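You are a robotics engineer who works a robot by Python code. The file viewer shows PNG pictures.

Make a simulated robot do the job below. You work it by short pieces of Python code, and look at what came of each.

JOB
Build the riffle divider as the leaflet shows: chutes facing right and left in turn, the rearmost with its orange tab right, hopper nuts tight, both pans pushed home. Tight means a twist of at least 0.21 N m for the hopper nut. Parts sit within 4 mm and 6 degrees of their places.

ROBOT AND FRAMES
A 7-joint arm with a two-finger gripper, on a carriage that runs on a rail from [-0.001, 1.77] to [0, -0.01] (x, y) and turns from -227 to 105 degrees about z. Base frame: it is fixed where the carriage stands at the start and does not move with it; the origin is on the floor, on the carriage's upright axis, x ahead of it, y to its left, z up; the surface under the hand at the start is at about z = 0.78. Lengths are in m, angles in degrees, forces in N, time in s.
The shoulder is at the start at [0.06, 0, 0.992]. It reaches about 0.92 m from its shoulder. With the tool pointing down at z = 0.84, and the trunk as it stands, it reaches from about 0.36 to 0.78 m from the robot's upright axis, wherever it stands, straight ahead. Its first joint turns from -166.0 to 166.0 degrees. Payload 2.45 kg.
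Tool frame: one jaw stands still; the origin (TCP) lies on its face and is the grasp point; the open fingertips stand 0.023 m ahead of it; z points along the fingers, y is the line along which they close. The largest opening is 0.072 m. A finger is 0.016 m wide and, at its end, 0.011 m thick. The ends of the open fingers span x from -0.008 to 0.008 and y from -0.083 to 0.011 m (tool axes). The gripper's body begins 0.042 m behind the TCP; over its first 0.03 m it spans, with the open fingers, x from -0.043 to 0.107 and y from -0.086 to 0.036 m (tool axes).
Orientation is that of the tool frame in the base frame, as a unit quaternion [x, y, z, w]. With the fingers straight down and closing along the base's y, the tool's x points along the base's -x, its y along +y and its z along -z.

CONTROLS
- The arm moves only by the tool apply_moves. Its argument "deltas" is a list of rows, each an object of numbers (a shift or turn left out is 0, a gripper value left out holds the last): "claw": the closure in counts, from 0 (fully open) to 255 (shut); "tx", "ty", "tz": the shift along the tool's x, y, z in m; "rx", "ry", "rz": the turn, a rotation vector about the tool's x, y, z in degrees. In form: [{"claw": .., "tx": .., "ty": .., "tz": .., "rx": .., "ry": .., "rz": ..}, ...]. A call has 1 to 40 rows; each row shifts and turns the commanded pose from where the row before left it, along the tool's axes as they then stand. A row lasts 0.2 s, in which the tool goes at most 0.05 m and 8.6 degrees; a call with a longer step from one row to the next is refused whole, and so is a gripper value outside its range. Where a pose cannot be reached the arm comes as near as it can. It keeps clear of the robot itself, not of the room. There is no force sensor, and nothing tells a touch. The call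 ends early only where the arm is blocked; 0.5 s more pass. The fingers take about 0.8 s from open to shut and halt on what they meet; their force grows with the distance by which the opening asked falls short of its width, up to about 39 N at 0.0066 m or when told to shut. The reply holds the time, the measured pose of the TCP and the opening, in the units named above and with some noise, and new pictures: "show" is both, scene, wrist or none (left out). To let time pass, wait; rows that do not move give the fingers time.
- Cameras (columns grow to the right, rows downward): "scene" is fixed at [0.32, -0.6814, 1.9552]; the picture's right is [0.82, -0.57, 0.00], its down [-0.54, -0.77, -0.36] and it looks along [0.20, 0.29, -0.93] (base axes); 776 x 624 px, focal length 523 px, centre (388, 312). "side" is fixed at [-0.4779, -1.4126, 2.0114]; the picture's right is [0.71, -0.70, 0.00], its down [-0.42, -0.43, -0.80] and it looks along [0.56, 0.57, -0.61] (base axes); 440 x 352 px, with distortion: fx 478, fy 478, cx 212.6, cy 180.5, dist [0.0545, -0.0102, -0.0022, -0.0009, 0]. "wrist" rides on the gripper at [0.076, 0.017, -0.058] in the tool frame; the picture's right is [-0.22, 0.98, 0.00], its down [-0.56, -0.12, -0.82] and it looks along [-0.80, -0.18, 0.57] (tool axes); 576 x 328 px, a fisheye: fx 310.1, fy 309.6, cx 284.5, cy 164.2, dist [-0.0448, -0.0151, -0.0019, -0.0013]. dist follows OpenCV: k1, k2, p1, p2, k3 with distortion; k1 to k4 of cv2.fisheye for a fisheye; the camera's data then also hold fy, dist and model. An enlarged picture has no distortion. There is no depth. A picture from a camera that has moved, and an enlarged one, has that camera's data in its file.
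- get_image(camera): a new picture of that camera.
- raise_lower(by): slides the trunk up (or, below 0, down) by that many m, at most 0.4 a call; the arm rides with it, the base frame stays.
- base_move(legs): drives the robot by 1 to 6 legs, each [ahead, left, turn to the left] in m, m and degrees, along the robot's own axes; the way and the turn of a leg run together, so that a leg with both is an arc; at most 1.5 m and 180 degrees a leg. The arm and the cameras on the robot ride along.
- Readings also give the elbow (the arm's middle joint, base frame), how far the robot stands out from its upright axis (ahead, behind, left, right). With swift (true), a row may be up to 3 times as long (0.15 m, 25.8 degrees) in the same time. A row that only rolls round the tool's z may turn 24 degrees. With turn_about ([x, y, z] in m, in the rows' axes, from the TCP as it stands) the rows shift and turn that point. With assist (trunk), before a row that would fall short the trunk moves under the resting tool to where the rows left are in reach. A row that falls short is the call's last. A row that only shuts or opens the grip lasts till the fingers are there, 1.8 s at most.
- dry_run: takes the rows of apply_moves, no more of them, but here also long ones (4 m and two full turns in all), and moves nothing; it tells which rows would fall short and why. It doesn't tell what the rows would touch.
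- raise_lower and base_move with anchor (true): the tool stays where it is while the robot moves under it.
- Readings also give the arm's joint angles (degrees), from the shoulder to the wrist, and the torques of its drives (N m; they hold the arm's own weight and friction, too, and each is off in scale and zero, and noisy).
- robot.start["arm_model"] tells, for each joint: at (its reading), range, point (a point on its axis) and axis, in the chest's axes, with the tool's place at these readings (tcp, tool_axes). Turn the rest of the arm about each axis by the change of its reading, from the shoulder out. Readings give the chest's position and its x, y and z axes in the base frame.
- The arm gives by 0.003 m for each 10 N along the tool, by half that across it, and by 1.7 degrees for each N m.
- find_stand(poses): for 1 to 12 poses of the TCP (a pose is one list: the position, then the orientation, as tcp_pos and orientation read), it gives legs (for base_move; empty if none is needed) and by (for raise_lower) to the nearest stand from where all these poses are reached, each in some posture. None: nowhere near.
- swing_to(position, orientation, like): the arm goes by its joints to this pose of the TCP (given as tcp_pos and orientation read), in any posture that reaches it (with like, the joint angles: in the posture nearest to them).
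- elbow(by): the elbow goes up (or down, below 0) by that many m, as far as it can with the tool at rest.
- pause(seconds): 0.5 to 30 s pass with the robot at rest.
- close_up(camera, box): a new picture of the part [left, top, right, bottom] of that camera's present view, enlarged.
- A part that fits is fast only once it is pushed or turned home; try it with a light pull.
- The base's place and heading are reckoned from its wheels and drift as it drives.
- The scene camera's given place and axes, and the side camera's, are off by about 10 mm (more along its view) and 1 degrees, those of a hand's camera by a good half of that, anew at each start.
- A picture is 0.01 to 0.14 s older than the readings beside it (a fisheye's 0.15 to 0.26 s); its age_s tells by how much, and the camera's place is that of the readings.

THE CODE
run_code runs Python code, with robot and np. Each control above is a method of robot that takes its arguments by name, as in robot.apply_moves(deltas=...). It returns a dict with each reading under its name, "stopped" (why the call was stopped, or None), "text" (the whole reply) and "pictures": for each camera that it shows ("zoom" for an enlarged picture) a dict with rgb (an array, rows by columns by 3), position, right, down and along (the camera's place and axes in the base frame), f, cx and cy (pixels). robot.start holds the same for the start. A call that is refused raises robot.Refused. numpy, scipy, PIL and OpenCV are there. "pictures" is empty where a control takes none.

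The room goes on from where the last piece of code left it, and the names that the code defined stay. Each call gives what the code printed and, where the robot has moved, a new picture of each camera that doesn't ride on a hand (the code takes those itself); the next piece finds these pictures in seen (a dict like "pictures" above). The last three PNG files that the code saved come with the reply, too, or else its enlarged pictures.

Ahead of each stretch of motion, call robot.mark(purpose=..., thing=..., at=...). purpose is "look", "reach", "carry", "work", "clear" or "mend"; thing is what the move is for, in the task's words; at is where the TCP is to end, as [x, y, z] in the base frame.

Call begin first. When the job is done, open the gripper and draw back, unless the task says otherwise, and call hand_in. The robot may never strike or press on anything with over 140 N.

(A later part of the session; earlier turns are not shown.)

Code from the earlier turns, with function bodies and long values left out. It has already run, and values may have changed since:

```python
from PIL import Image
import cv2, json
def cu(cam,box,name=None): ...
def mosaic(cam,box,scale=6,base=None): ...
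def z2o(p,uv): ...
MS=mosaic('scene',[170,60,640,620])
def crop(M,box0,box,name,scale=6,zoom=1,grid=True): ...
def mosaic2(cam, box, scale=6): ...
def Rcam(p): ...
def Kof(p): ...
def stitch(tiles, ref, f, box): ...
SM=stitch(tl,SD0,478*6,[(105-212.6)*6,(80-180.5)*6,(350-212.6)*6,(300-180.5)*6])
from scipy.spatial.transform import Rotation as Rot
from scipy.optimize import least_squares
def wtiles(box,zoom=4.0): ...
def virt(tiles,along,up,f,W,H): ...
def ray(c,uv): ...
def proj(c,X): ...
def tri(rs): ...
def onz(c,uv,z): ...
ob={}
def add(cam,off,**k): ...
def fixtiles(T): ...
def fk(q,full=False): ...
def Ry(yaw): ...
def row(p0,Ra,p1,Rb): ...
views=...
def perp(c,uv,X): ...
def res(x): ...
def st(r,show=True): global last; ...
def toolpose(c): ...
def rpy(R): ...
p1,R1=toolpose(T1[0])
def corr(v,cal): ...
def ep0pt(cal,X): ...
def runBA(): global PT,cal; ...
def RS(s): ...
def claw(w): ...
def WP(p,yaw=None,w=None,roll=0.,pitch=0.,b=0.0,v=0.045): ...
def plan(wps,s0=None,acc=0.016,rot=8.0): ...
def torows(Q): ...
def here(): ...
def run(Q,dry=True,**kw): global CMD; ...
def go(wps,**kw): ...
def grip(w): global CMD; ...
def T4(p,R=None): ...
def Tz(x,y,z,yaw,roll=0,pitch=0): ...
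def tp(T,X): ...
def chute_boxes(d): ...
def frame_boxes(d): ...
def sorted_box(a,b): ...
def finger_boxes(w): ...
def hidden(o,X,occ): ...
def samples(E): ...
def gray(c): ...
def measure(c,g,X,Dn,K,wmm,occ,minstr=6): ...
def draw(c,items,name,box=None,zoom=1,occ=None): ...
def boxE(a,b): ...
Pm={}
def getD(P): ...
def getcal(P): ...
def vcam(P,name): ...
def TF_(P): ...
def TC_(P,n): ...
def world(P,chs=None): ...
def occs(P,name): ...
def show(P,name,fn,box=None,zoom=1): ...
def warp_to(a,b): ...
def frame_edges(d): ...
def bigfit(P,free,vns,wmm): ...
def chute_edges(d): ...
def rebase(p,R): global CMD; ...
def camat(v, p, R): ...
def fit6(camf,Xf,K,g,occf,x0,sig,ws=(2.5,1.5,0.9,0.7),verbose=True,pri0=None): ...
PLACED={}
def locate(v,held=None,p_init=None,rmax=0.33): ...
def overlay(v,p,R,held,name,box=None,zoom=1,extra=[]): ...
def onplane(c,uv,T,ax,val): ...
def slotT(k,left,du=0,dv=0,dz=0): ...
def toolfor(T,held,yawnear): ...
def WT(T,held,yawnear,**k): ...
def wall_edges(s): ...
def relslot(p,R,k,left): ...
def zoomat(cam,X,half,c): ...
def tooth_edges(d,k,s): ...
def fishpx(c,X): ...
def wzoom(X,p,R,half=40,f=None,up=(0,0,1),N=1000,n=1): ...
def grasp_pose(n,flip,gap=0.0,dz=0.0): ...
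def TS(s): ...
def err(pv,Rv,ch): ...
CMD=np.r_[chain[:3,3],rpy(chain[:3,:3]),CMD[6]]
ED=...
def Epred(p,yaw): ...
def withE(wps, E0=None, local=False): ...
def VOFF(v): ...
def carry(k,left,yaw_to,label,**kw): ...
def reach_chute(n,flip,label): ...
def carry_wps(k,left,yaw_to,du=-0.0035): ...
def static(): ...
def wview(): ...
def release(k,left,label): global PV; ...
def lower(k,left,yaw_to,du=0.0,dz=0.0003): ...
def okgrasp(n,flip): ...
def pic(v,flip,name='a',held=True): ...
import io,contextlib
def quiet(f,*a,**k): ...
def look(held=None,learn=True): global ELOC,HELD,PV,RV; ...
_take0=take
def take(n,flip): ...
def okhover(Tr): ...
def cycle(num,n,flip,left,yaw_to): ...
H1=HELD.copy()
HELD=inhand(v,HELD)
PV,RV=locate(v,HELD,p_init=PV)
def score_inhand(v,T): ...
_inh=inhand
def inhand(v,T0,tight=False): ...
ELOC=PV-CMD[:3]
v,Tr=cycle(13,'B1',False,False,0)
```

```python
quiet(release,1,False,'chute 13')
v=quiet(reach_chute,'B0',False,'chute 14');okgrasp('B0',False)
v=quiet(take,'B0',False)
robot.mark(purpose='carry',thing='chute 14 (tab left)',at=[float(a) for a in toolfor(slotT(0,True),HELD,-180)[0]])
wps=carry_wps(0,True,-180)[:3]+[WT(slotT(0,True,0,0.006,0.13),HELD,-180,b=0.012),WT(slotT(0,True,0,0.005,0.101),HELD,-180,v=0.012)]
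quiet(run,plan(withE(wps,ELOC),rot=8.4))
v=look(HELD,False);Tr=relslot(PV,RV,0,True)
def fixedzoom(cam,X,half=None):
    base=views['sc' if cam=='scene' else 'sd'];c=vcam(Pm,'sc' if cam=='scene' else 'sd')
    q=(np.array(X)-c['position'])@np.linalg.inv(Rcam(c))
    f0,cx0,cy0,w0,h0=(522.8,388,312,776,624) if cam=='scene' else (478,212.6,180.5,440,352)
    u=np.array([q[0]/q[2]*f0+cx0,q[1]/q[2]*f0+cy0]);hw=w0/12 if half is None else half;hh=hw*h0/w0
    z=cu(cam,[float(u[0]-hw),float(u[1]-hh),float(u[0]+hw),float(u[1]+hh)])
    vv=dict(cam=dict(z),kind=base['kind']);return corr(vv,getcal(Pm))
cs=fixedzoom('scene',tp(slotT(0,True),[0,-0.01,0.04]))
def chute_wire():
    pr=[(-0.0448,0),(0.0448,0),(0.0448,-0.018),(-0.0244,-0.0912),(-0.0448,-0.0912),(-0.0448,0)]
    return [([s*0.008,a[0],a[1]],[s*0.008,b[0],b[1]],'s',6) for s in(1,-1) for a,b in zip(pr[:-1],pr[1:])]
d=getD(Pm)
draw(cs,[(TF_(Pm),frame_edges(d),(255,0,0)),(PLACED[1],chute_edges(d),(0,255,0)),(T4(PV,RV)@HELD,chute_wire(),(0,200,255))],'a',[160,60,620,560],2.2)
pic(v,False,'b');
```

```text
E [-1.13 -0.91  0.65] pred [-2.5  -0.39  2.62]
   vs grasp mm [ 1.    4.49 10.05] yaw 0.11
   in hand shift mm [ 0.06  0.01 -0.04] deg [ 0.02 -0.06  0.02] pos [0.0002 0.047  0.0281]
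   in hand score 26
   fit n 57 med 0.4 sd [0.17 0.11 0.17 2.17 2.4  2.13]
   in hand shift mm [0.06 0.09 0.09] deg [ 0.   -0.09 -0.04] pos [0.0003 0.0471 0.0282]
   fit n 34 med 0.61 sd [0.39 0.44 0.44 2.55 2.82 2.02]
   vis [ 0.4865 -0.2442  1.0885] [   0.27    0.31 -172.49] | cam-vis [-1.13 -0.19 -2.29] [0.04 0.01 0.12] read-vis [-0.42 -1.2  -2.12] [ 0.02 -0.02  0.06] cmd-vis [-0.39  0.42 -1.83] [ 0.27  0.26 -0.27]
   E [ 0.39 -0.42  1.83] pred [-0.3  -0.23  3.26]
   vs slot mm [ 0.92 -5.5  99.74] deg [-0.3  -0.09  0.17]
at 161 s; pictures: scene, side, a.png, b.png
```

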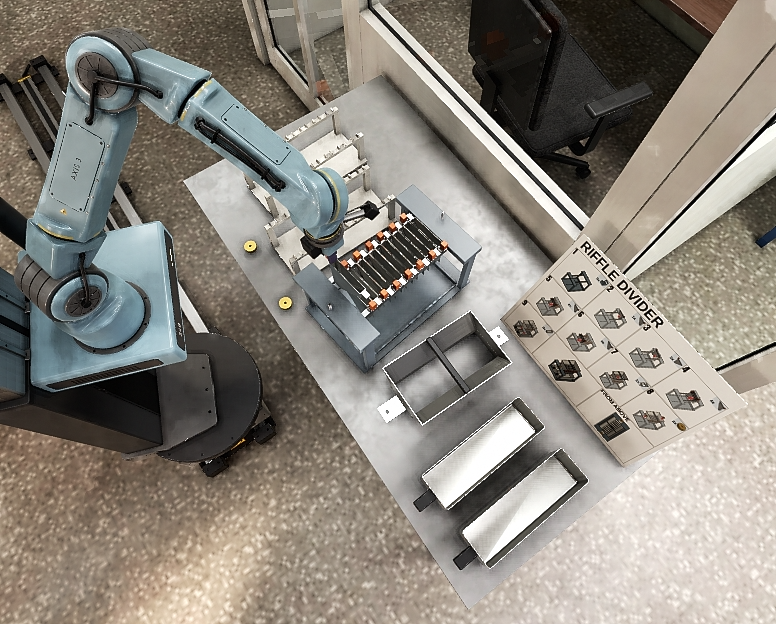

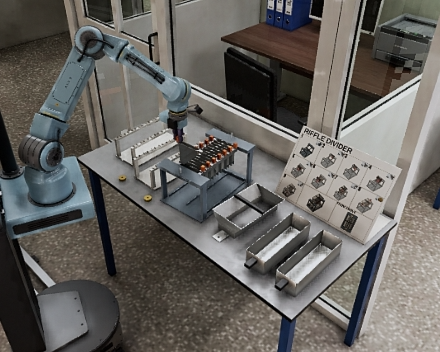

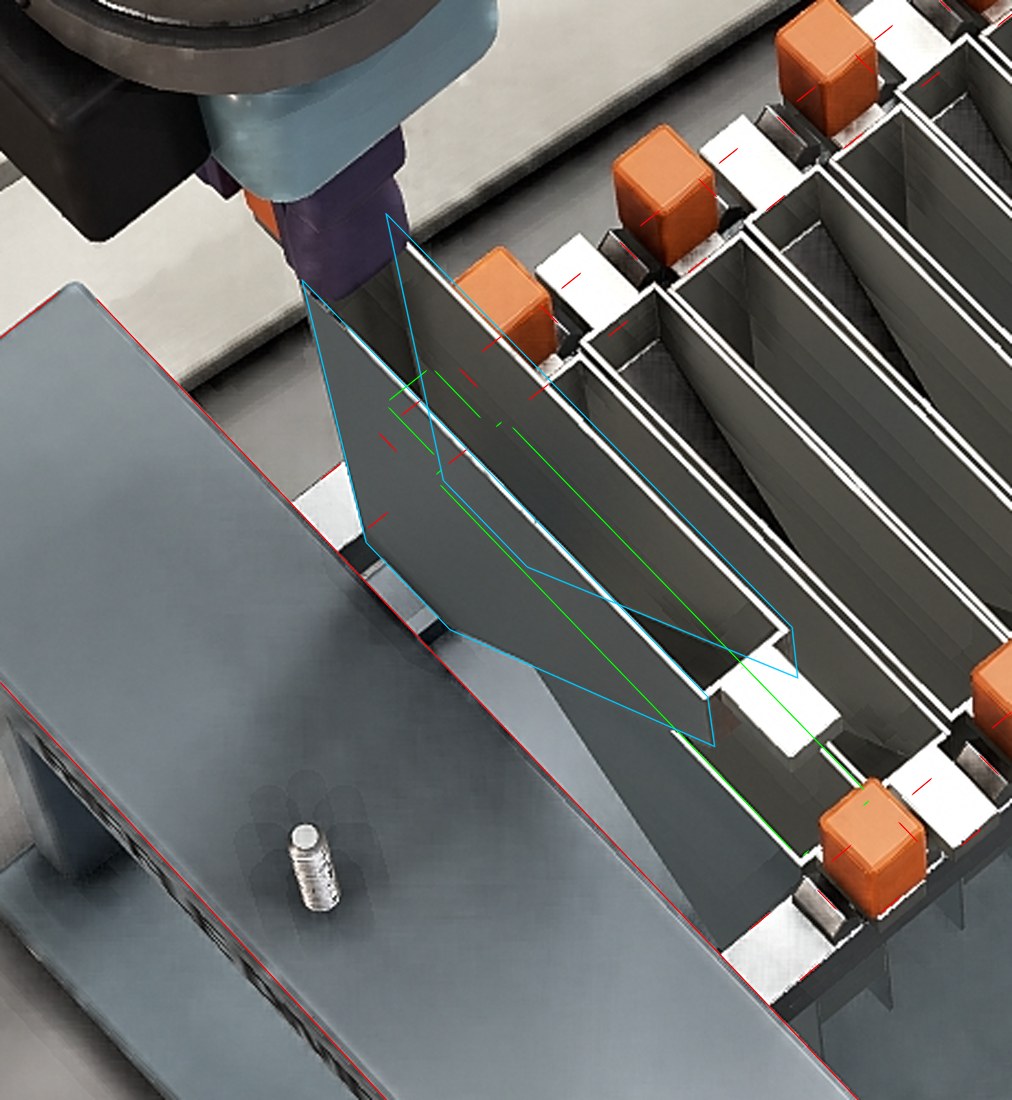

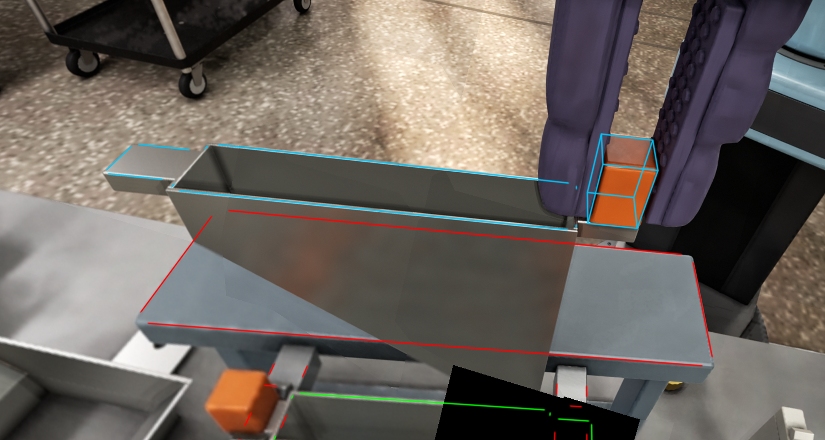

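```python
go(withE([WT(slotT(0,True,-0.0001,0.005,0.096),HELD,-180,b=0.002,v=0.006),WT(slotT(0,True,-0.0001,0.005,0.083),HELD,-180,v=0.006)],ELOC))
v=quiet(look,HELD,False);Tr=relslot(PV,RV,0,True)
cs=fixedzoom('scene',tp(slotT(0,True),[0,-0.01,0.04]))
draw(cs,[(TF_(Pm),frame_edges(d),(255,0,0)),(T4(PV,RV)@HELD,chute_wire(),(0,200,255))],'a',[200,160,560,500],1.6)
assert Tr[2,3]<0.0872 and abs(Tr[0,3])<0.002
go(withE([WT(slotT(0,True,-0.0002,0.004,0.04),HELD,-180,b=0.01,v=0.02),WT(slotT(0,True,-0.0002,0.0,0.013),HELD,-180,v=0.015)],ELOC))
v=quiet(look,HELD,False);Tr=relslot(PV,RV,0,True);pic(v,False,'b');
```

```text
t 162.0 p [0.4838, -0.2439, 1.0705] rpy [   0.14    0.34 -172.89] w 0.0123 stop None 
  q [-35.4, 41.8, -61.9, 107.1, 24.9, 68.7, 88.2] tau [-0.13, -19.78, -8.14, -4.05, 0.14, 0.09, -0.13] chest [0.0006, -0.0086, 1.107]
  rows 3 cam-pose [ 0.4832 -0.2448  1.0703] err mm [-2.06 -1.22  0.11] deg [-0.2  -0.13 -0.07]
   in hand shift mm [0.   0.02 0.01] deg [ 0.   -0.03 -0.03] pos [0.0003 0.0471 0.0282]
   E [0.13 0.39 4.29] pred [-0.32 -0.21  3.29]
   vs slot mm [-0.36 -4.33 85.6 ] deg [-0.23 -0.04 -0.21]
t 163.5 p [0.4838, -0.2409, 0.9976] rpy [   0.14    0.34 -172.89] w 0.0123 stop None 
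  q [-32.9, 48.5, -57.1, 110.9, 37.0, 60.6, 83.7] tau [1.0, -21.16, -8.67, -3.54, -0.05, -0.1, -0.1] chest [0.0007, -0.0086, 1.1075]
  rows 5 cam-pose [ 0.4836 -0.2421  0.997 ] err mm [-1.36 -2.62 -0.71] deg [-0.1  -0.2  -0.01]
   in hand shift mm [ 0.02  0.09 -0.18] deg [-0.25  0.01  0.02] pos [0.0003 0.0473 0.0278]
   E [ 0.46 -1.36  2.7 ] pred [-0.56 -0.07  3.4 ]
   vs slot mm [-0.09 -2.21 11.98] deg [-0.56 -0.09 -0.3 ]
at 163 s; pictures: scene, side, a.png, b.png
```

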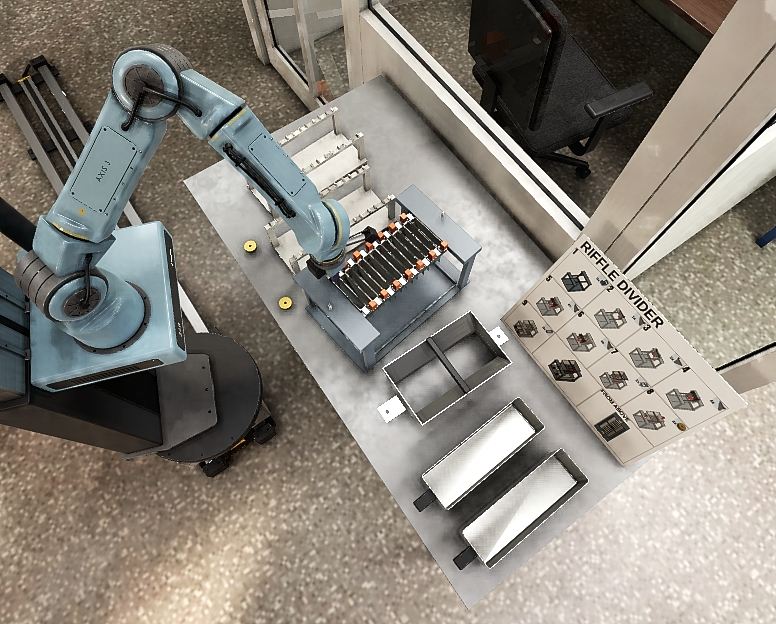

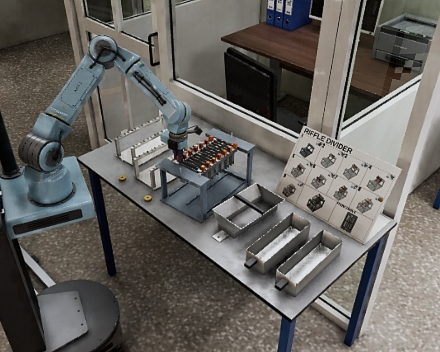

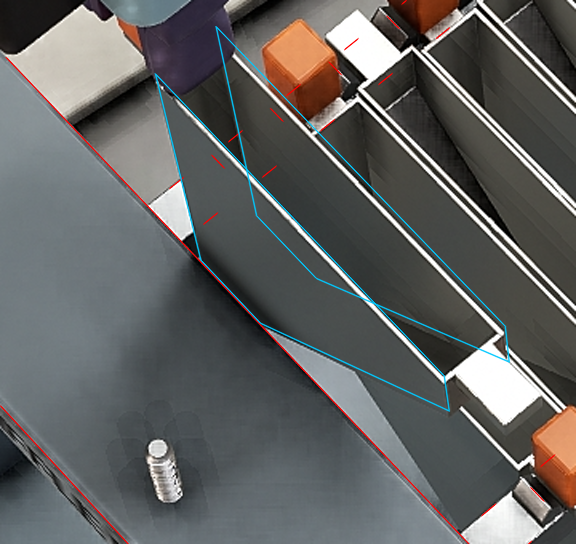

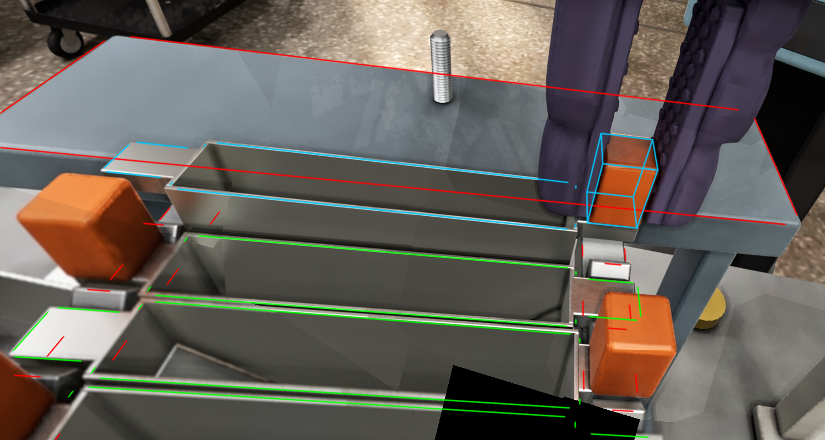

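```python
v,Tr=quiet(lower,0,True,-180,du=-0.0002);print(last['joint torques'])
# hopper measurement
def fixedmosaic(cam,box):
    tl=mosaic2(cam,box);ref=robot.start['pictures'][cam]
    f0,cx0,cy0=(522.8,388,312) if cam=='scene' else (478,212.6,180.5)
    M=stitch(tl,ref,f0*6,[(box[0]-cx0)*6,(box[1]-cy0)*6,(box[2]-cx0)*6,(box[3]-cy0)*6])
    return corr(dict(cam=M,kind='sc' if cam=='scene' else 'sd'),getcal(Pm))
Csc=vcam(Pm,'sc');Csd=vcam(Pm,'sd');Cw1=vcam(Pm,'w1')
def tri3(sc=None,sd=None,w1=None):
    rs=[ray(c,uv) for c,uv in((Csc,sc),(Csd,sd),(Cw1,w1)) if uv is not None];X,e=tri(rs);return X,(np.array(e)*1000).round(1)
o=np.array([1200,1440])
for n in('HFL','HFR','HRR','HRL','HhF','HeFL','HeFR','N1','N2','SFt','SRt','SFb','SRb'): print(n,*tri3(ob[n].get('sc'),ob[n].get('sd'),ob[n].get('w1')))
Image.fromarray(np.hstack([cv2.resize(MS[1620:2040,1490:1850],None,fx=2,fy=2,interpolation=cv2.INTER_CUBIC),cv2.resize(SM['rgb'][600:1020,620:1100],None,fx=2,fy=2,interpolation=cv2.INTER_CUBIC)])).save('a.png')
```

```text
in hand shift mm [0.06 0.06 0.01] deg [-0.    0.04 -0.06] pos [0.0004 0.0473 0.0278]
   E [ 0.02 -1.19  5.34] pred [-0.63 -0.05  3.41]
   vs slot mm [-0.63  0.06  1.92] deg [-0.19 -0.14 -0.2 ]
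[0.72, -17.16, -5.84, -2.1, 0.02, -0.02, -0.14]
HFL [ 0.4747 -0.43    0.8494] [0. 0.]
HFR [ 0.4734 -0.5804  0.85  ] [0.3 0.2 0.2]
HRR [ 0.7147 -0.5833  0.8497] [0.4 0.2 0.4]
HRL [ 0.7173 -0.4332  0.8488] [0.4 0.3 0.1]
HhF [ 0.4353 -0.5046  0.7838] [0.1 0.1 0.2]
HeFL [ 0.4205 -0.4856  0.7837] [0.3 0.3]
HeFR [ 0.4201 -0.5246  0.7848] [0.2 0.2]
N1 [ 0.3823 -0.1503  0.7948] [0.1 0.1]
N2 [0.3891 0.033  0.7952] [0.2 0.2]
SFt [ 0.4426 -0.2918  0.986 ] [0.1 0.1 0.1]
SRt [ 0.7592 -0.2513  0.9857] [0.4 0.3 0.2]
SFb [ 0.442  -0.2919  0.9619] [0.2 0.1 0.2]
SRb [ 0.7592 -0.2521  0.9623] [0.2 0.2 0.1]
at 164 s; pictures: scene, side, a.png
```

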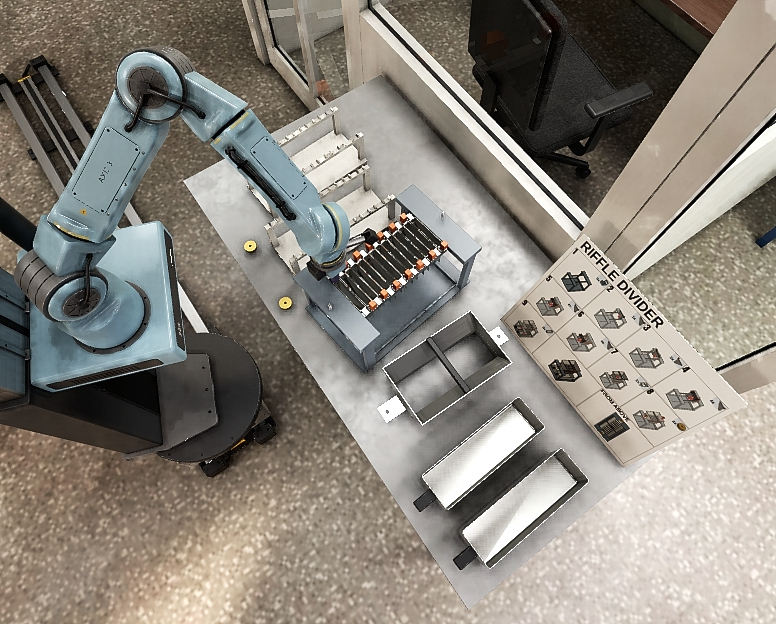

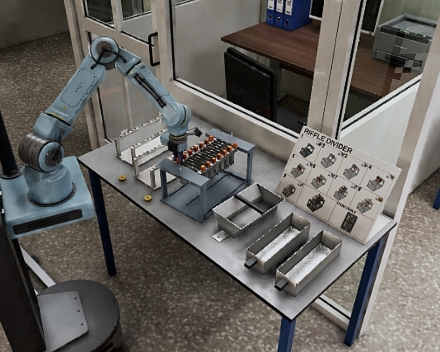

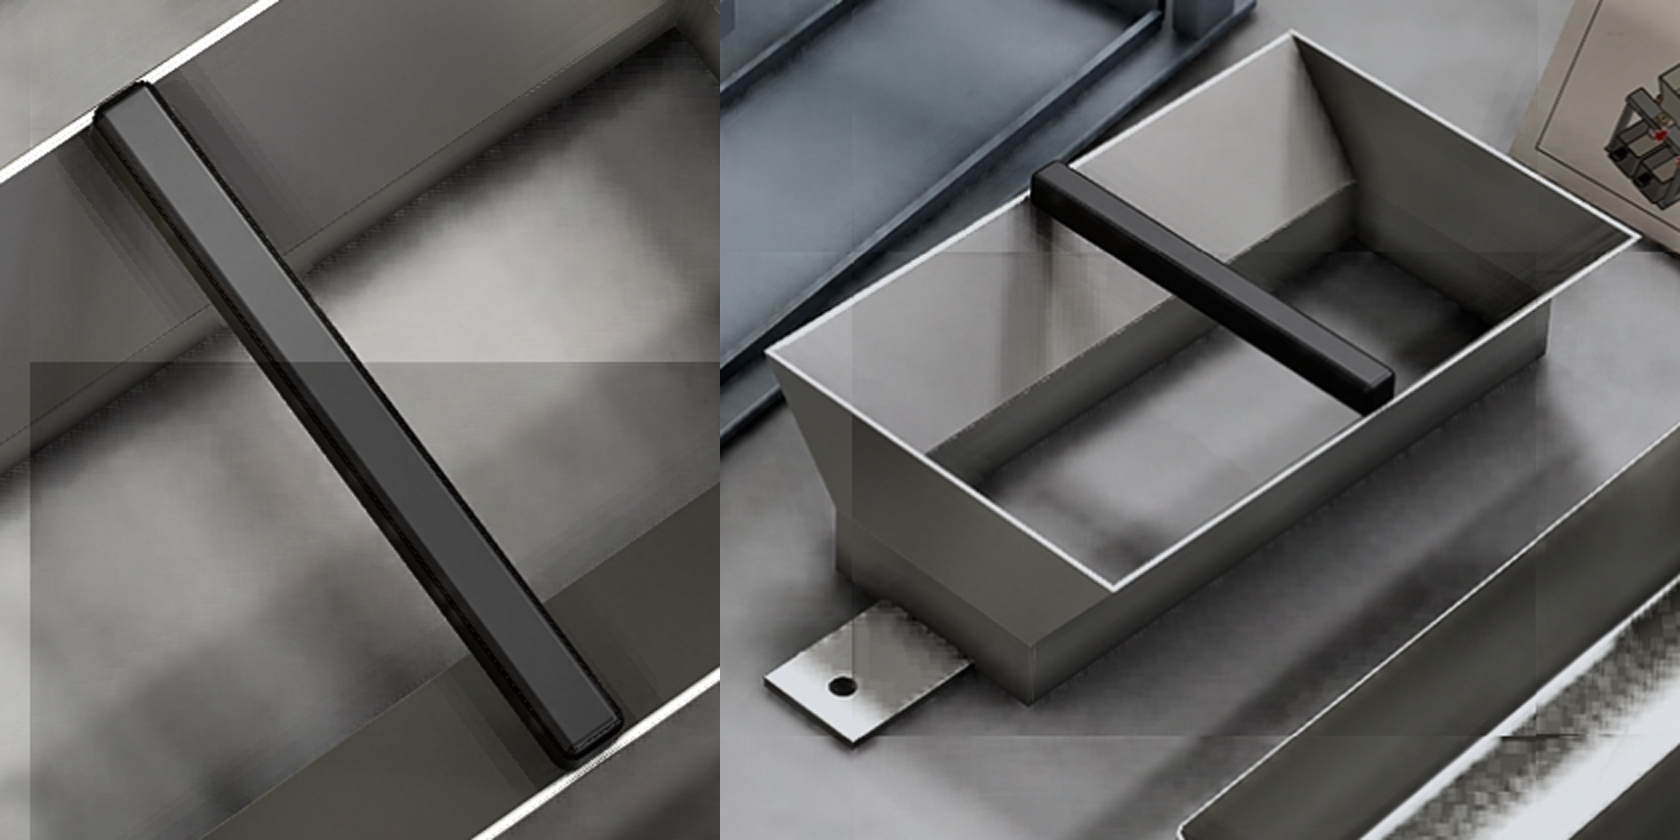

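```python
for a,b in zip([(98,118),(145,84),(618,722),(572,757)],[(1035,177),(1062,160),(1393,373),(1368,392)]):
    print('bar',*tri3(np.array(a)/2+[1490,1620],(np.array(b)-[720,0])/2+[620,600]))
HD=dict(hl=0.1207,hw=0.075,hh=0.0685,tw=0.044,th=0.02,eu=0.1745,ew=0.0195,et=0.003,us=0.1598,hr=0.0045,bw=0.007,bl=0.072,bt=0.076,bb=0.062)
def circ(c,r,n=12,k='s'):
    a=np.linspace(0,2*np.pi,n+1);P_=[np.array(c)+[r*np.cos(t),r*np.sin(t),0] for t in a];P_=[np.array(c)+(p_-c)/np.cos(np.pi/n) for p_ in P_]
    return [(P_[i],P_[i+1],k,1) for i in range(n)]
def hop_edges(h):
    E=[]
    for s in(1,-1):
        E+=[([-h['hl']+.004,s*h['hw'],h['hh']],[-0.012,s*h['hw'],h['hh']],'r',8),([h['hl']-.004,s*h['hw'],h['hh']],[0.012,s*h['hw'],h['hh']],'r',8),([s*h['hl'],-h['hw']+.004,h['hh']],[s*h['hl'],h['hw']-.004,h['hh']],'r',12)]
        E+=[([s*h['eu'],-h['ew']+.002,h['et']],[s*h['eu'],h['ew']-.002,h['et']],'s',5)]+[([s*(h['hl']+.01),q*h['ew'],h['et']],[s*(h['eu']-.002),q*h['ew'],h['et']],'s',5) for q in(1,-1)]
        E+=circ([s*h['us'],0,h['et']],h['hr'])
    return E
def hop_wire(h):
    E=boxE([-h['bw'],-h['bl'],h['bb']],[h['bw'],h['bl'],h['bt']])+boxE([-h['hl'],-h['tw'],0],[h['hl'],h['tw'],h['th']])
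    return E+[([s*h['hl'],q*h['tw'],h['th']],[s*h['hl'],q*h['hw'],h['hh']],'s',3) for s in(1,-1) for q in(1,-1)]
def hop_boxes(h): return [([-h['hl'],-h['tw'],0.0035],[h['hl'],h['tw'],h['hh']-.0012]),([-h['hl'],-0.06,0.045],[h['hl'],0.06,h['hh']-.0012]),([-h['hl'],-0.071,0.062],[h['hl'],0.071,h['hh']-.0012]),([-h['bw'],-h['bl'],h['bb']],[h['bw'],h['bl'],h['bt']])]
def multifit(x0,scl,geo,cams,ws,occf):
    x=np.array(x0,float)
    for w in ws:
        X,Dn,K=geo(x);Ms=[]
        for c in cams:
            ok,M,n,sc=measure(c,gray(c),X,Dn,K,w,occf(x)+c.get('occ',[]));Ms.append((ok,M,n,np.maximum(0.6,0.15*sc)*max(1,w/1.2)))
        def res(x):
            X=geo(x)[0];r=np.concatenate([((proj(c,X[ok])-M[ok])*n[ok]).sum(1)/sg[ok] for c,(ok,M,n,sg) in zip(cams,Ms)])
            return np.r_[r/np.sqrt(np.sqrt(1+r**2))*0.6,(x-x0)/scl]
        s=least_squares(res,x,x_scale=scl,max_nfev=15);x=s.x
    sd=np.sqrt(np.diag(np.linalg.inv(s.jac.T@s.jac)));print('   fit n',[int(m[0].sum()) for m in Ms],'med',round(float(np.median(np.abs(s.fun[:-len(x)]))/0.6),2))
    return x,sd
keys=['hl','hw','hh','eu','ew','us','hr']
def geoH(x):
    h=dict(HD);h.update(zip(keys,x[4:]));T=Tz(*x[:4]);X,Dn,K=samples(hop_edges(h));return tp(T,X),Dn@T[:3,:3].T,K
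Cw1['occ']=[(T4(p1,R1),finger_boxes(0.072)),(TF_(Pm),frame_boxes(d))]
x,sd=multifit([0.595,-0.5067,0.781,-0.72]+[HD[k] for k in keys],np.array([.003,.003,.003,1]+[.002]*7),geoH,[Csc,Csd,Cw1],(2,1.2,0.8),lambda x:[(Tz(*x[:4]),hop_boxes(HD))])
print(x,sd);HD.update(zip(keys,x[4:]));TH0=Tz(*x[:4])
it=[(TH0,hop_edges(HD),(0,255,0)),(TH0,hop_wire(HD),(255,0,0))]
a=draw(Csd,it,None,[620,600,1100,990],2);b=draw(Cw1,it,None,[1280,580,1780,1300],780/720)
Image.fromarray(np.hstack([a,b[:780]])).save('a.png')
```

```text
bar [ 0.5902 -0.4349  0.858 ] [0.1 0.1]
bar [ 0.6015 -0.4353  0.859 ] [0.7 0.7]
bar [ 0.599  -0.5792  0.8587] [0.2 0.2]
bar [ 0.5884 -0.5791  0.8572] [0.3 0.3]
   fit n [106, 82, 67] med 0.4
[ 0.595  -0.5066  0.7806 -0.6907  0.1203  0.0751  0.0692  0.1745  0.0197  0.1598  0.0044] [0.0001 0.     0.0001 0.0221 0.0001 0.0001 0.0002 0.0001 0.0001 0.0001 0.0001]
at 164 s; pictures: a.png
```

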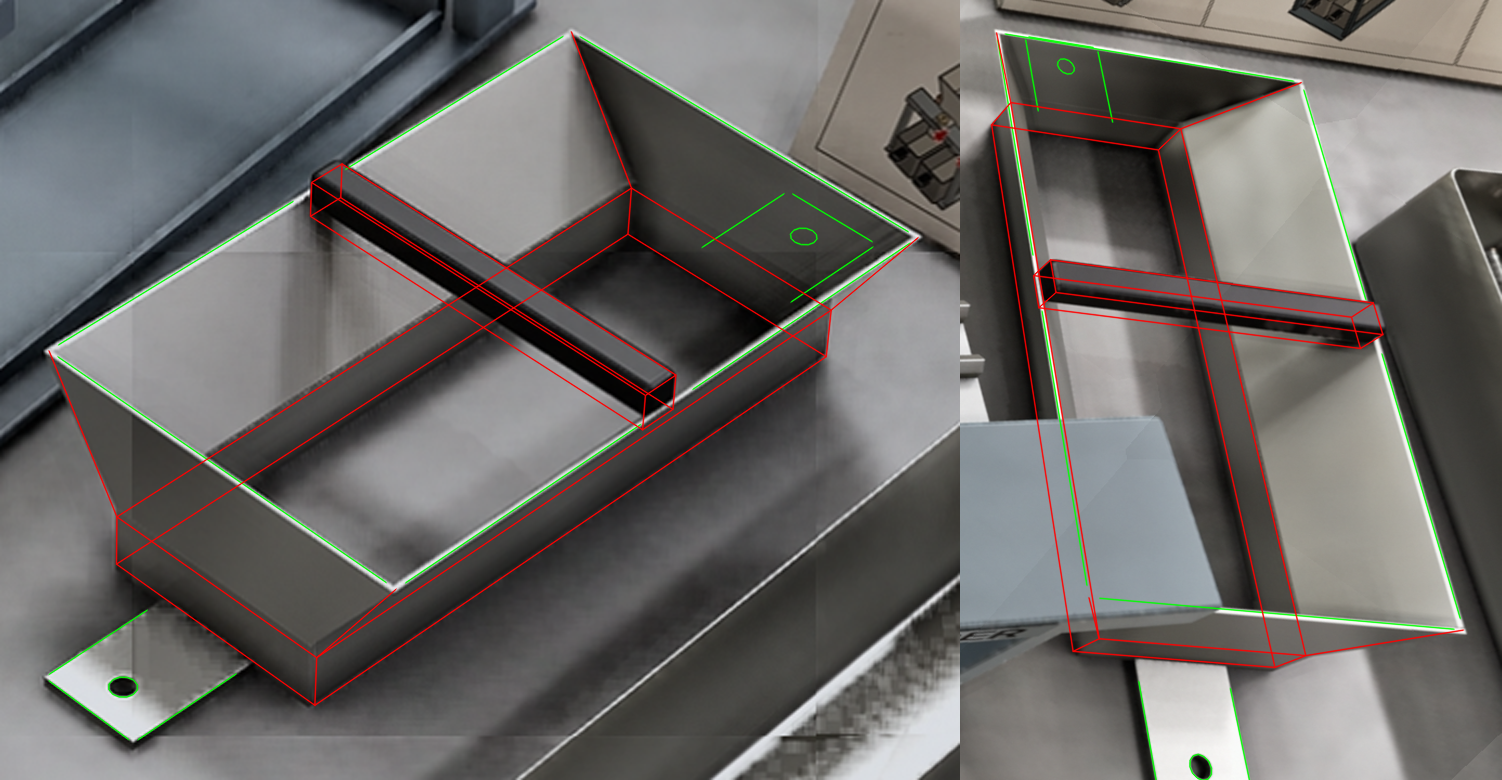

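```python
HD.update(bt=0.078,bb=0.066,bw=0.0065,tw=0.0445)
quiet(release,0,True,'chute 14')
EXTRA=[]  # (T, edges, boxes)
_static1=static
def static():
    X,Dn,K,occ=_static1()
    for T,E,B in EXTRA:
        Xe,De,Ke=samples(E);X=np.vstack([X,tp(T,Xe)]);Dn=np.vstack([Dn,De@T[:3,:3].T]);K=np.r_[K,Ke];occ=occ+[(T,B)]
    return X,Dn,K,occ
EXTRA[:]=[(TH0,hop_edges(HD),hop_boxes(HD))]
yH=-90.69
def hgrasp(gap,dz=0): return tp(TH0,[HD['bw']+gap,0,0.074+dz])
p=PV.copy();away=RV@[0,0.0025,0]
wps=[WP(p+away+[0,0,0.008],v=0.015,b=0.003),WP([p[0]+away[0],p[1]+away[1],1.05],b=0.02),WP(hgrasp(0.006,0.19)+[0,0.025,0],yaw=yH,pitch=-8,w=0.034,b=0.05),WP(hgrasp(0.009,0.06),pitch=-8,b=0.02),WP(hgrasp(0.008,0.004),pitch=-8,v=0.025)]
Q=plan(withE(wps,ELOC),rot=8.4);print(Q[::2,:6].round(3))
robot.mark(purpose='reach',thing='hopper',at=[float(a) for a in hgrasp(0)])
run(Q);v=look()
print(tp(np.linalg.inv(TH0),PV)*1000)
overlay(v,PV,RV,None,'a',[100,100,2300,1300],0.45,extra=[(TH0,hop_edges(HD),(0,255,0)),(TH0,hop_wire(HD)[:12],(255,0,0))]);
```

```text
[[   0.484   -0.238    0.984   -0.288    0.193 -172.806]
 [   0.485   -0.24     1.024    0.      -0.05  -172.806]
 [   0.505   -0.281    1.044    0.      -1.39  -159.073]
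 [   0.529   -0.328    1.044    0.      -2.937 -143.219]
 [   0.552   -0.375    1.043    0.      -4.485 -127.364]
 [   0.576   -0.422    1.043    0.      -6.032 -111.509]
 [   0.6     -0.471    1.033    0.      -7.579  -95.654]
 [   0.609   -0.5      0.957    0.      -8.05   -90.83 ]
 [   0.61    -0.509    0.888    0.      -8.05   -90.83 ]
 [   0.609   -0.509    0.856    0.      -8.05   -90.83 ]]
t 169.3 p [0.6099, -0.5112, 0.8563] rpy [ -0.01  -8.36 -90.97] w 0.0336 stop None 
  q [11.4, 82.6, -30.0, 33.9, 5.6, 73.2, 23.8] tau [-0.32, -32.26, -3.61, -4.62, -0.11, -0.09, -0.15] chest [0.0005, -0.0078, 1.1066]
  rows 18 cam-pose [ 0.6078 -0.5106  0.8554] err mm [-1.46 -1.97 -0.76] deg [-0.15  0.12 -0.11]
   fit n 24 med 0.11 sd [0.42 0.51 0.12 1.9  1.52 2.43]
   vis [ 0.6099 -0.5092  0.8567] [ -0.07  -8.26 -90.93] | cam-vis [-2.07 -1.46 -1.24] [0.05 0.05 0.  ] read-vis [-0.01 -2.03 -0.38] [-0.1  -0.05 -0.04] cmd-vis [-0.61  0.52 -0.48] [ 0.21 -0.07  0.11]
   E [ 0.61 -0.52  0.48] pred [0.2  1.93 2.4 ]
[14.9431 -2.4368 76.0733]
at 169 s; pictures: scene, side, a.png
```

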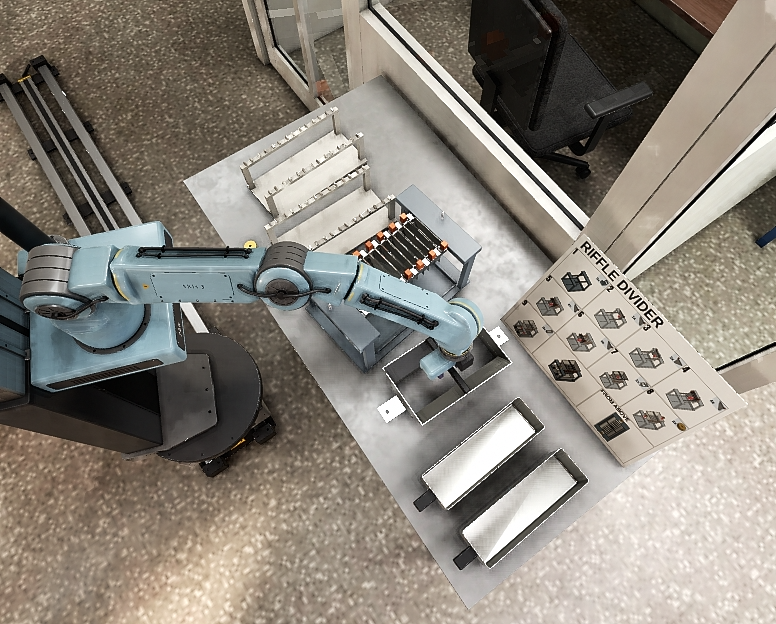

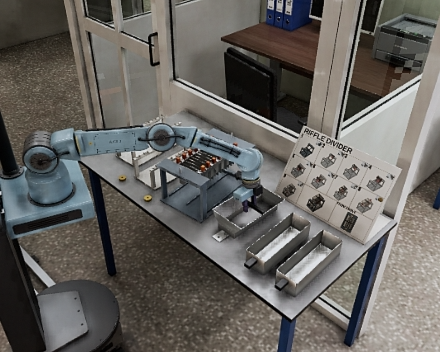

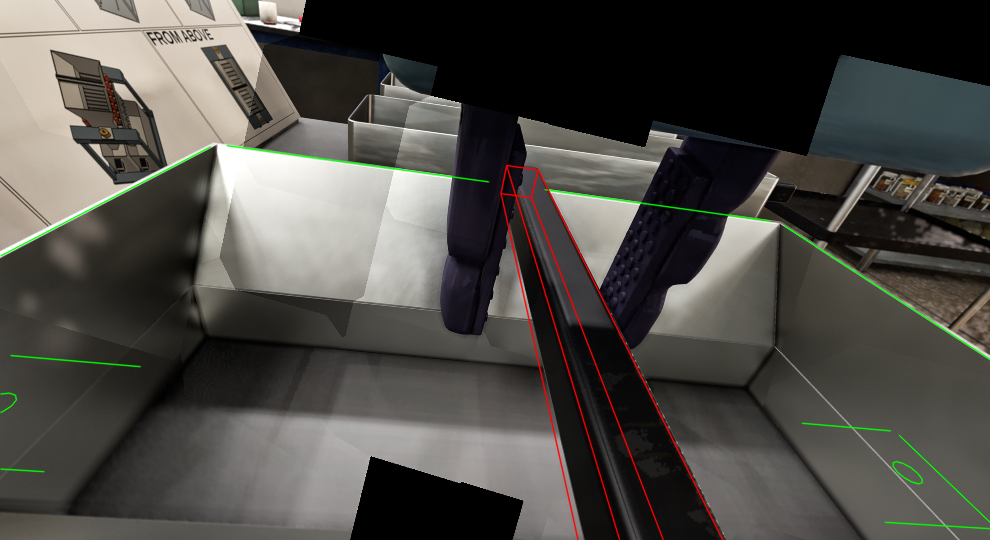

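```python
go(withE([WP(hgrasp(0.0003),pitch=-8,yaw=yH,v=0.006,w=0.02)],ELOC))
r=grip(0.0)
def fit_hop_fixed(T0,ws=(2.5,1.5,0.9),fn=None,tool=None):
    cams=[]
    for cam,half in(('scene',None),('side',None)):
        c=vcam(Pm,'sc' if cam=='scene' else 'sd');f0,cx0,cy0=(522.8,388,312) if cam=='scene' else (478,212.6,180.5)
        X=tp(T0,[[s*0.19,q*0.085,z] for s in(1,-1) for q in(1,-1) for z in(-0.03,0.08)]);q=(X-c['position'])@np.linalg.inv(Rcam(c));u=q[:,:2]/q[:,2:]*f0+[cx0,cy0]
        c=fixedmosaic(cam,[float(np.floor(u[:,0].min())),float(np.floor(u[:,1].min())),float(np.ceil(u[:,0].max())),float(np.ceil(u[:,1].max()))])
        if tool is not None: c['occ']=[(tool,finger_boxes(0.014)+[([-.06,-.06,-.26],[.06,.06,-.06]),([0.05,-0.005,-.1],[.115,.04,-.04])])]
        cams.append(c)
    X,Dn,K=samples(hop_edges(HD))
    def TT(x): return T0@T4(x[:3],Rot.from_rotvec(x[3:]).as_matrix())
    x,sd=multifit(np.zeros(6),np.array([.003]*3+[.01]*3),lambda x:(tp(TT(x),X),Dn@TT(x)[:3,:3].T,K),cams,ws,lambda x:[(TT(x),hop_boxes(HD))])
    print('   sd',(sd*1000).round(2));return TT(x),cams
TH1,cams=fit_hop_fixed(TH0,tool=T4(hgrasp(0.0003),RS(CMD)))
print('moved on table',(np.linalg.inv(TH0)@TH1)[:3,3]*1000,Rot.from_matrix((np.linalg.inv(TH0)@TH1)[:3,:3]).as_euler('xyz',degrees=True))
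EXTRA[:]=[(TH1,hop_edges(HD),hop_boxes(HD))]
v=look(learn=False);HH=np.linalg.inv(T4(PV,RV))@TH1;print(HH);EXTRA[:]=[]
def hopT(dz,du=0,dv=0): return TF_(Pm)@Tz(du,dv,dz,0)
wps=[WP(PV+[0,0,0.012],pitch=-8,v=0.015,b=0.005),WP([PV[0],PV[1],1.09],pitch=-8,b=0.025,v=0.035),WT(hopT(0.056),HH,-90,b=0.02,v=0.035),WT(hopT(0.032),HH,-90,v=0.012)]
Q=plan(withE(wps,ELOC),acc=0.012);print(Q[:,:6].round(3))
robot.mark(purpose='carry',thing='hopper',at=[float(a) for a in toolfor(hopT(0),HH,-90)[0]])
run(Q)
Image.fromarray(np.zeros((8,8,3),np.uint8)).save('a.png')
```

```text
t 170.0 p [0.6016, -0.5077, 0.8571] rpy [ -0.01  -8.36 -90.97] w 0.0196 stop None 
  q [10.4, 80.2, -29.3, 40.2, 7.0, 69.0, 23.6] tau [-0.12, -30.89, -4.63, -4.81, -0.23, 0.02, -0.11] chest [0.0005, -0.0077, 1.1066]
  rows 2 cam-pose [ 0.6016 -0.5079  0.8545] err mm [ 0.35 -1.83  0.4 ] deg [-0.22  0.03 -0.08]
t 170.7 p [0.6016, -0.5089, 0.8553] rpy [  0.07  -8.43 -90.9 ] w 0.0135 stop None 
  q [10.5, 80.2, -29.3, 40.1, 7.0, 68.9, 23.5] tau [0.48, -31.02, -4.25, -4.33, -0.15, -0.18, -0.11] chest [0.0005, -0.0077, 1.1066]
   fit n [83, 68] med 0.46
   sd [0.09 0.09 0.2  1.55 0.99 0.55]
moved on table [ 0.4421 -0.1487  0.4157] [-0.0048  0.0091 -0.0024]
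   fit n 24 med 0.19 sd [0.39 0.45 0.11 1.99 1.24 2.5 ]
   vis [ 0.6027 -0.5067  0.8563] [ -0.12  -8.29 -90.81] | cam-vis [-1.1  -0.66 -1.78] [ 0.06 -0.11 -0.03] read-vis [-1.14 -2.18 -1.02] [-0.14 -0.18 -0.06] cmd-vis [-1.53  0.65 -2.21] [ 0.24 -0.12  0.  ]
   E [ 1.53 -0.65  2.21] pred [ 0.52 -0.14  0.84]
[[ 0.0021  0.9896 -0.1441  0.0108]
 [ 1.     -0.0024 -0.002  -0.0071]
 [-0.0023 -0.1441 -0.9896  0.0745]
 [ 0.      0.      0.      1.    ]]
[[  0.601  -0.506   0.854   0.     -8.05  -90.83 ]
 [  0.601  -0.506   0.866   0.     -8.05  -90.83 ]
 [  0.601  -0.506   0.889   0.     -8.05  -90.83 ]
 [  0.601  -0.507   0.923   0.     -8.05  -90.83 ]
 [  0.601  -0.507   0.957   0.     -8.05  -90.83 ]
 [  0.601  -0.507   0.992   0.     -8.05  -90.83 ]
 [  0.601  -0.507   1.026   0.     -8.05  -90.83 ]
 [  0.601  -0.508   1.061   0.     -8.05  -90.83 ]
 [  0.602  -0.489   1.086  -0.009  -8.072 -90.212]
 [  0.603  -0.455   1.087  -0.025  -8.114 -89.059]
 [  0.604  -0.42    1.088  -0.042  -8.156 -87.905]
 [  0.605  -0.386   1.088  -0.059  -8.198 -86.751]
 [  0.606  -0.351   1.089  -0.075  -8.24  -85.597]
 [  0.607  -0.317   1.089  -0.092  -8.282 -84.442]
 [  0.608  -0.285   1.089  -0.107  -8.321 -83.387]
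 [  0.609  -0.272   1.075  -0.113  -8.336 -82.963]
 [  0.609  -0.272   1.066  -0.113  -8.337 -82.951]]
t 174.4 p [0.6089, -0.2721, 1.068] rpy [  0.05  -8.53 -83.01] w 0.0135 stop None 
  q [-19.3, 45.6, -35.6, 81.0, 3.2, 65.9, 26.8] tau [0.07, -26.32, -5.9, -5.85, -0.28, -0.02, -0.14] chest [0.0005, -0.0086, 1.1061]
  rows 16 cam-pose [ 0.6082 -0.2733  1.0674] err mm [-0.38 -1.28  1.24] deg [-0.08 -0.    0.03]
at 174 s; pictures: scene, side, a.png
```

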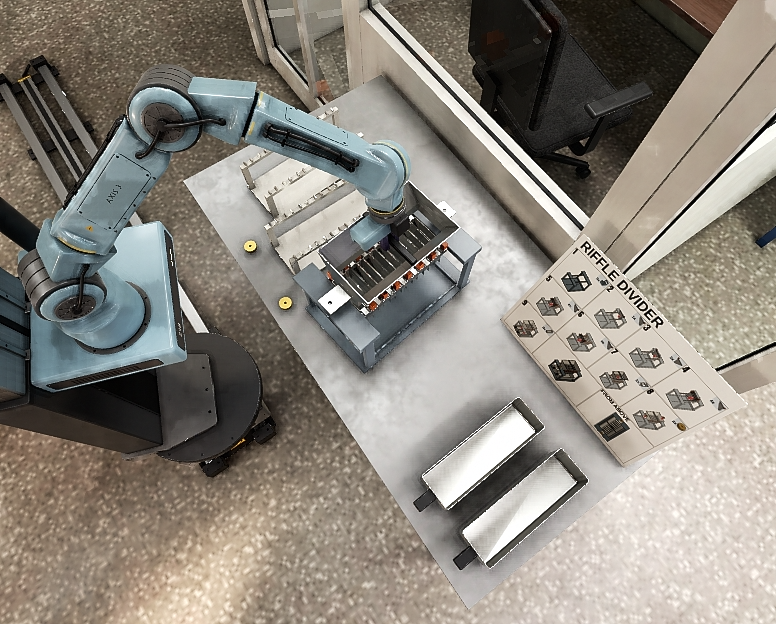

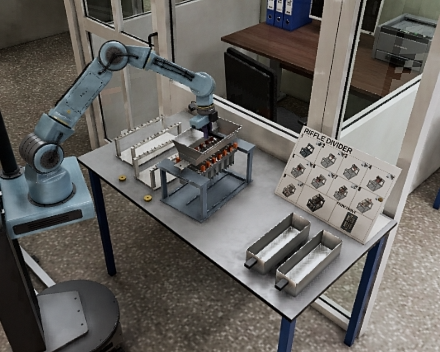

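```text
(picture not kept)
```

```python
def relhop(T):
    Tr=np.linalg.inv(TF_(Pm))@T
    print('   hopper vs place',(Tr[:3,3]*1000).round(2),Rot.from_matrix(Tr[:3,:3]).as_euler('xyz',degrees=True).round(2),'holes',(tp(Tr,[[-0.1598,0,0],[0.1598,0,0]])*1000-[[-159.8,0,0],[159.8,0,0]]).round(2).tolist());return Tr
TH2,cams=fit_hop_fixed(hopT(0.032),ws=(3,2,1.2,0.8),tool=T4(CMD[:3],RS(CMD)));Tr=relhop(TH2)
def studE(): return sum([circ([s*0.1598,0,0.0243],0.0022,8)+circ([s*0.1598,0,0],0.003,8) for s in(1,-1)],[])
def earpics(T,cams,fn,half=70,zoom=3):
    rows=[]
    for c in cams:
        ims=[]
        for s in(-1,1):
            hf=half if c['f']>3000 else int(half*0.6)
            u=proj(c,tp(T,[s*0.1598,0,-0.005])).astype(int);im=draw(c,[(T,hop_edges(HD),(0,200,0)),(TF_(Pm),studE()+frame_edges(d),(255,0,0))],None,[max(0,u[0]-hf),max(0,u[1]-hf),u[0]+hf,u[1]+hf],zoom*half/hf)
            ims.append(cv2.resize(im,(2*half*zoom,2*half*zoom)))
        rows.append(np.hstack(ims))
    Image.fromarray(np.hstack(rows)[:,:3*2*half*zoom]).save(fn+'.png')
earpics(TH2,cams,'a')
```

```text
fit n [86, 71] med 0.46
   sd [0.1  0.11 0.18 1.14 0.75 0.55]
   hopper vs place [ 1.07 -1.81 30.85] [-0.15  0.03 -0.11] holes [[1.07, -1.49, 30.94], [1.07, -2.13, 30.77]]
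at 174 s; pictures: a.png
```

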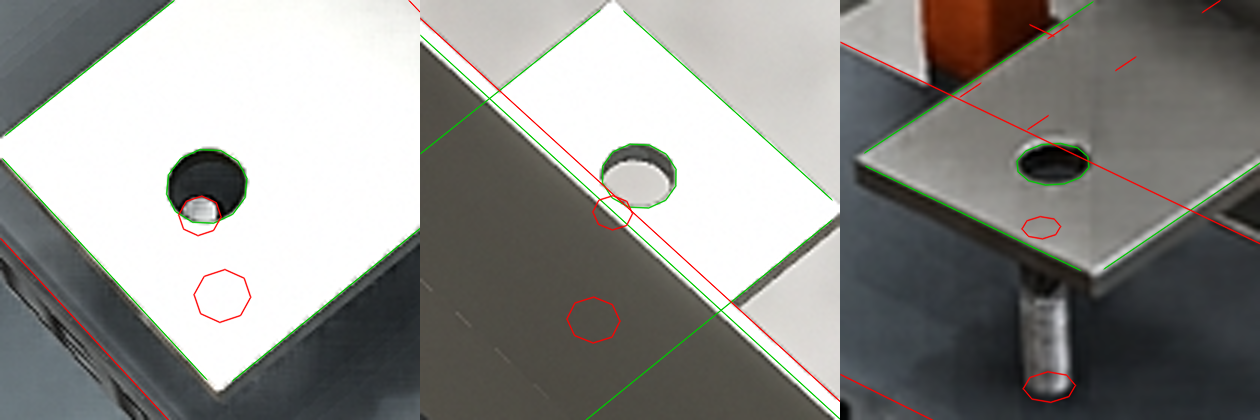

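```python
def moveobj(Tnow,Tgoals,vs,bs=None):
    # shift the commanded pose by what takes the object from Tnow to each goal
    Hc=np.linalg.inv(TS(CMD))@Tnow
    wps=[WT(T,Hc,CMD[5],v=v_,b=(bs[i] if bs else 0.002)) for i,(T,v_) in enumerate(zip(Tgoals,vs))]
    return go(wps)
moveobj(TH2,[hopT(0.027)],[0.003])
TH3,cams=fit_hop_fixed(hopT(0.027),ws=(2,1.2,0.8),tool=T4(CMD[:3],RS(CMD)));Tr=relhop(TH3);earpics(TH3,cams,'a')
```

```text
t 175.2 p [0.6076, -0.2719, 1.0622] rpy [  0.05  -8.53 -83.01] w 0.0135 stop None 
  q [-19.4, 45.6, -35.5, 81.7, 3.7, 64.9, 27.0] tau [0.09, -26.5, -6.16, -5.89, -0.25, -0.03, -0.16] chest [0.0006, -0.0087, 1.1061]
  rows 2 cam-pose [ 0.6066 -0.2728  1.0626] err mm [-0.65 -2.25  0.27] deg [-0.22 -0.13 -0.14]
   fit n [86, 71] med 0.49
   sd [0.1  0.11 0.18 1.18 0.76 0.56]
   hopper vs place [-0.33 -1.09 26.27] [-0.14  0.04 -0.12] holes [[-0.33, -0.76, 26.39], [-0.34, -1.43, 26.15]]
at 175 s; pictures: scene, side, a.png
```

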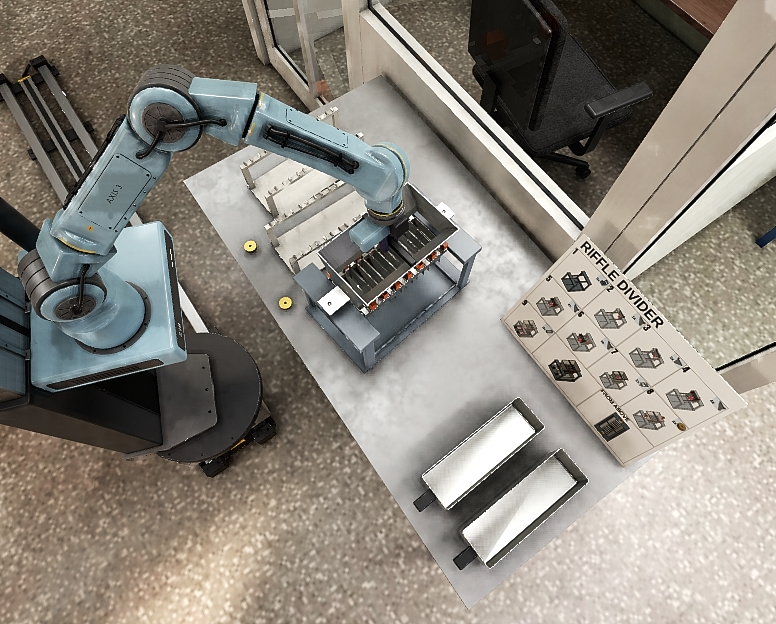

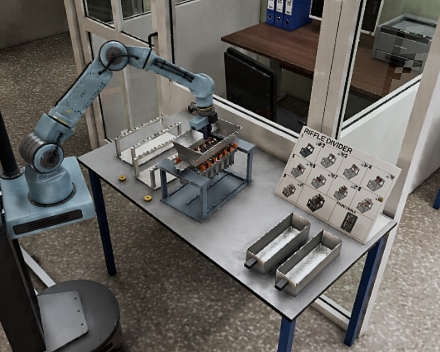

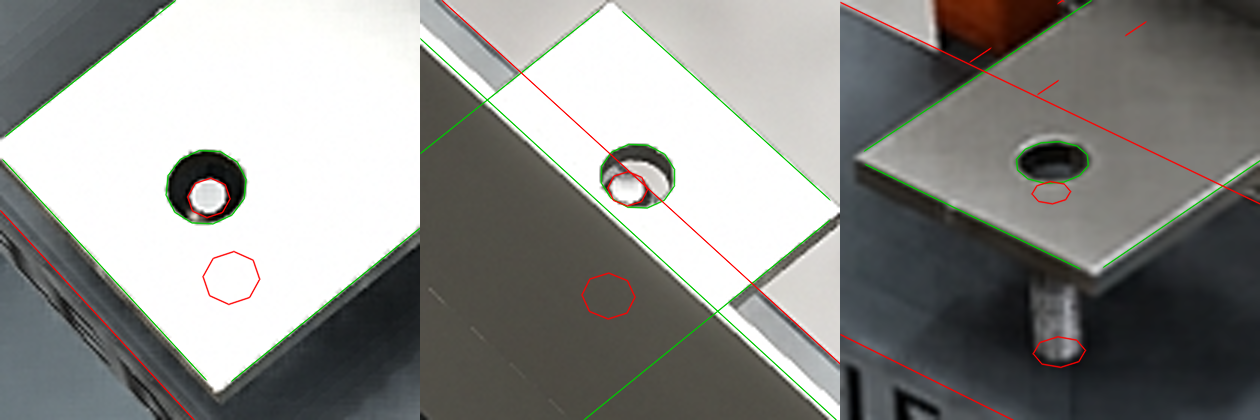

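```python
moveobj(TH3,[hopT(0.0245,0,-0.0001),hopT(0.014,0,-0.0001)],[0.002,0.005],[0.001,0])
TH4,cams=fit_hop_fixed(hopT(0.015),ws=(3,2,1.2,0.8),tool=T4(CMD[:3],RS(CMD)));Tr=relhop(TH4);earpics(TH4,cams,'b')
assert Tr[2,3]<0.0175 and abs(Rot.from_matrix(Tr[:3,:3]).as_euler('xyz',degrees=True)).max()<0.6
moveobj(TH4,[hopT(-0.0008,Tr[0,3]*0.5,Tr[1,3]*0.5)],[0.006])
TH5,cams=fit_hop_fixed(hopT(0.0005),ws=(2,1.2,0.8),tool=T4(CMD[:3],RS(CMD)));Tr=relhop(TH5);earpics(TH5,cams,'a')
```

```text
t 176.2 p [0.6069, -0.2706, 1.0507] rpy [ -0.21  -8.27 -82.67] w 0.0135 stop None 
  q [-19.2, 46.4, -34.9, 82.5, 4.6, 63.4, 27.1] tau [-0.36, -27.26, -6.32, -5.91, -0.25, 0.03, -0.16] chest [0.0004, -0.0086, 1.1061]
  rows 3 cam-pose [ 0.6063 -0.2703  1.0497] err mm [-1.09 -0.59 -0.4 ] deg [-0.19  0.19  0.06]
   fit n [87, 69] med 0.52
   sd [0.1  0.11 0.19 1.21 0.79 0.56]
   hopper vs place [-0.6   0.93 13.51] [0.1  0.22 0.14] holes [[-0.6, 0.54, 14.13], [-0.6, 1.32, 12.89]]
t 177.3 p [0.6066, -0.2713, 1.0378] rpy [ -0.04  -8.28 -82.68] w 0.0135 stop None 
  q [-18.9, 47.3, -34.3, 83.2, 5.9, 61.2, 27.4] tau [0.67, -23.89, -5.55, -3.59, -0.16, -0.36, -0.13] chest [0.0003, -0.0084, 1.1062]
  rows 3 cam-pose [ 0.6076 -0.2716  1.0376] err mm [ 0.07 -1.5   1.83] deg [-0.18  0.12  0.3 ]
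   fit n [85, 69] med 0.54
   sd [0.1  0.11 0.2  1.21 0.81 0.56]
   hopper vs place [0.29 0.46 1.13] [0.05 0.02 0.23] holes [[0.3, -0.18, 1.18], [0.29, 1.09, 1.08]]
at 177 s; pictures: scene, side, b.png, a.png
```

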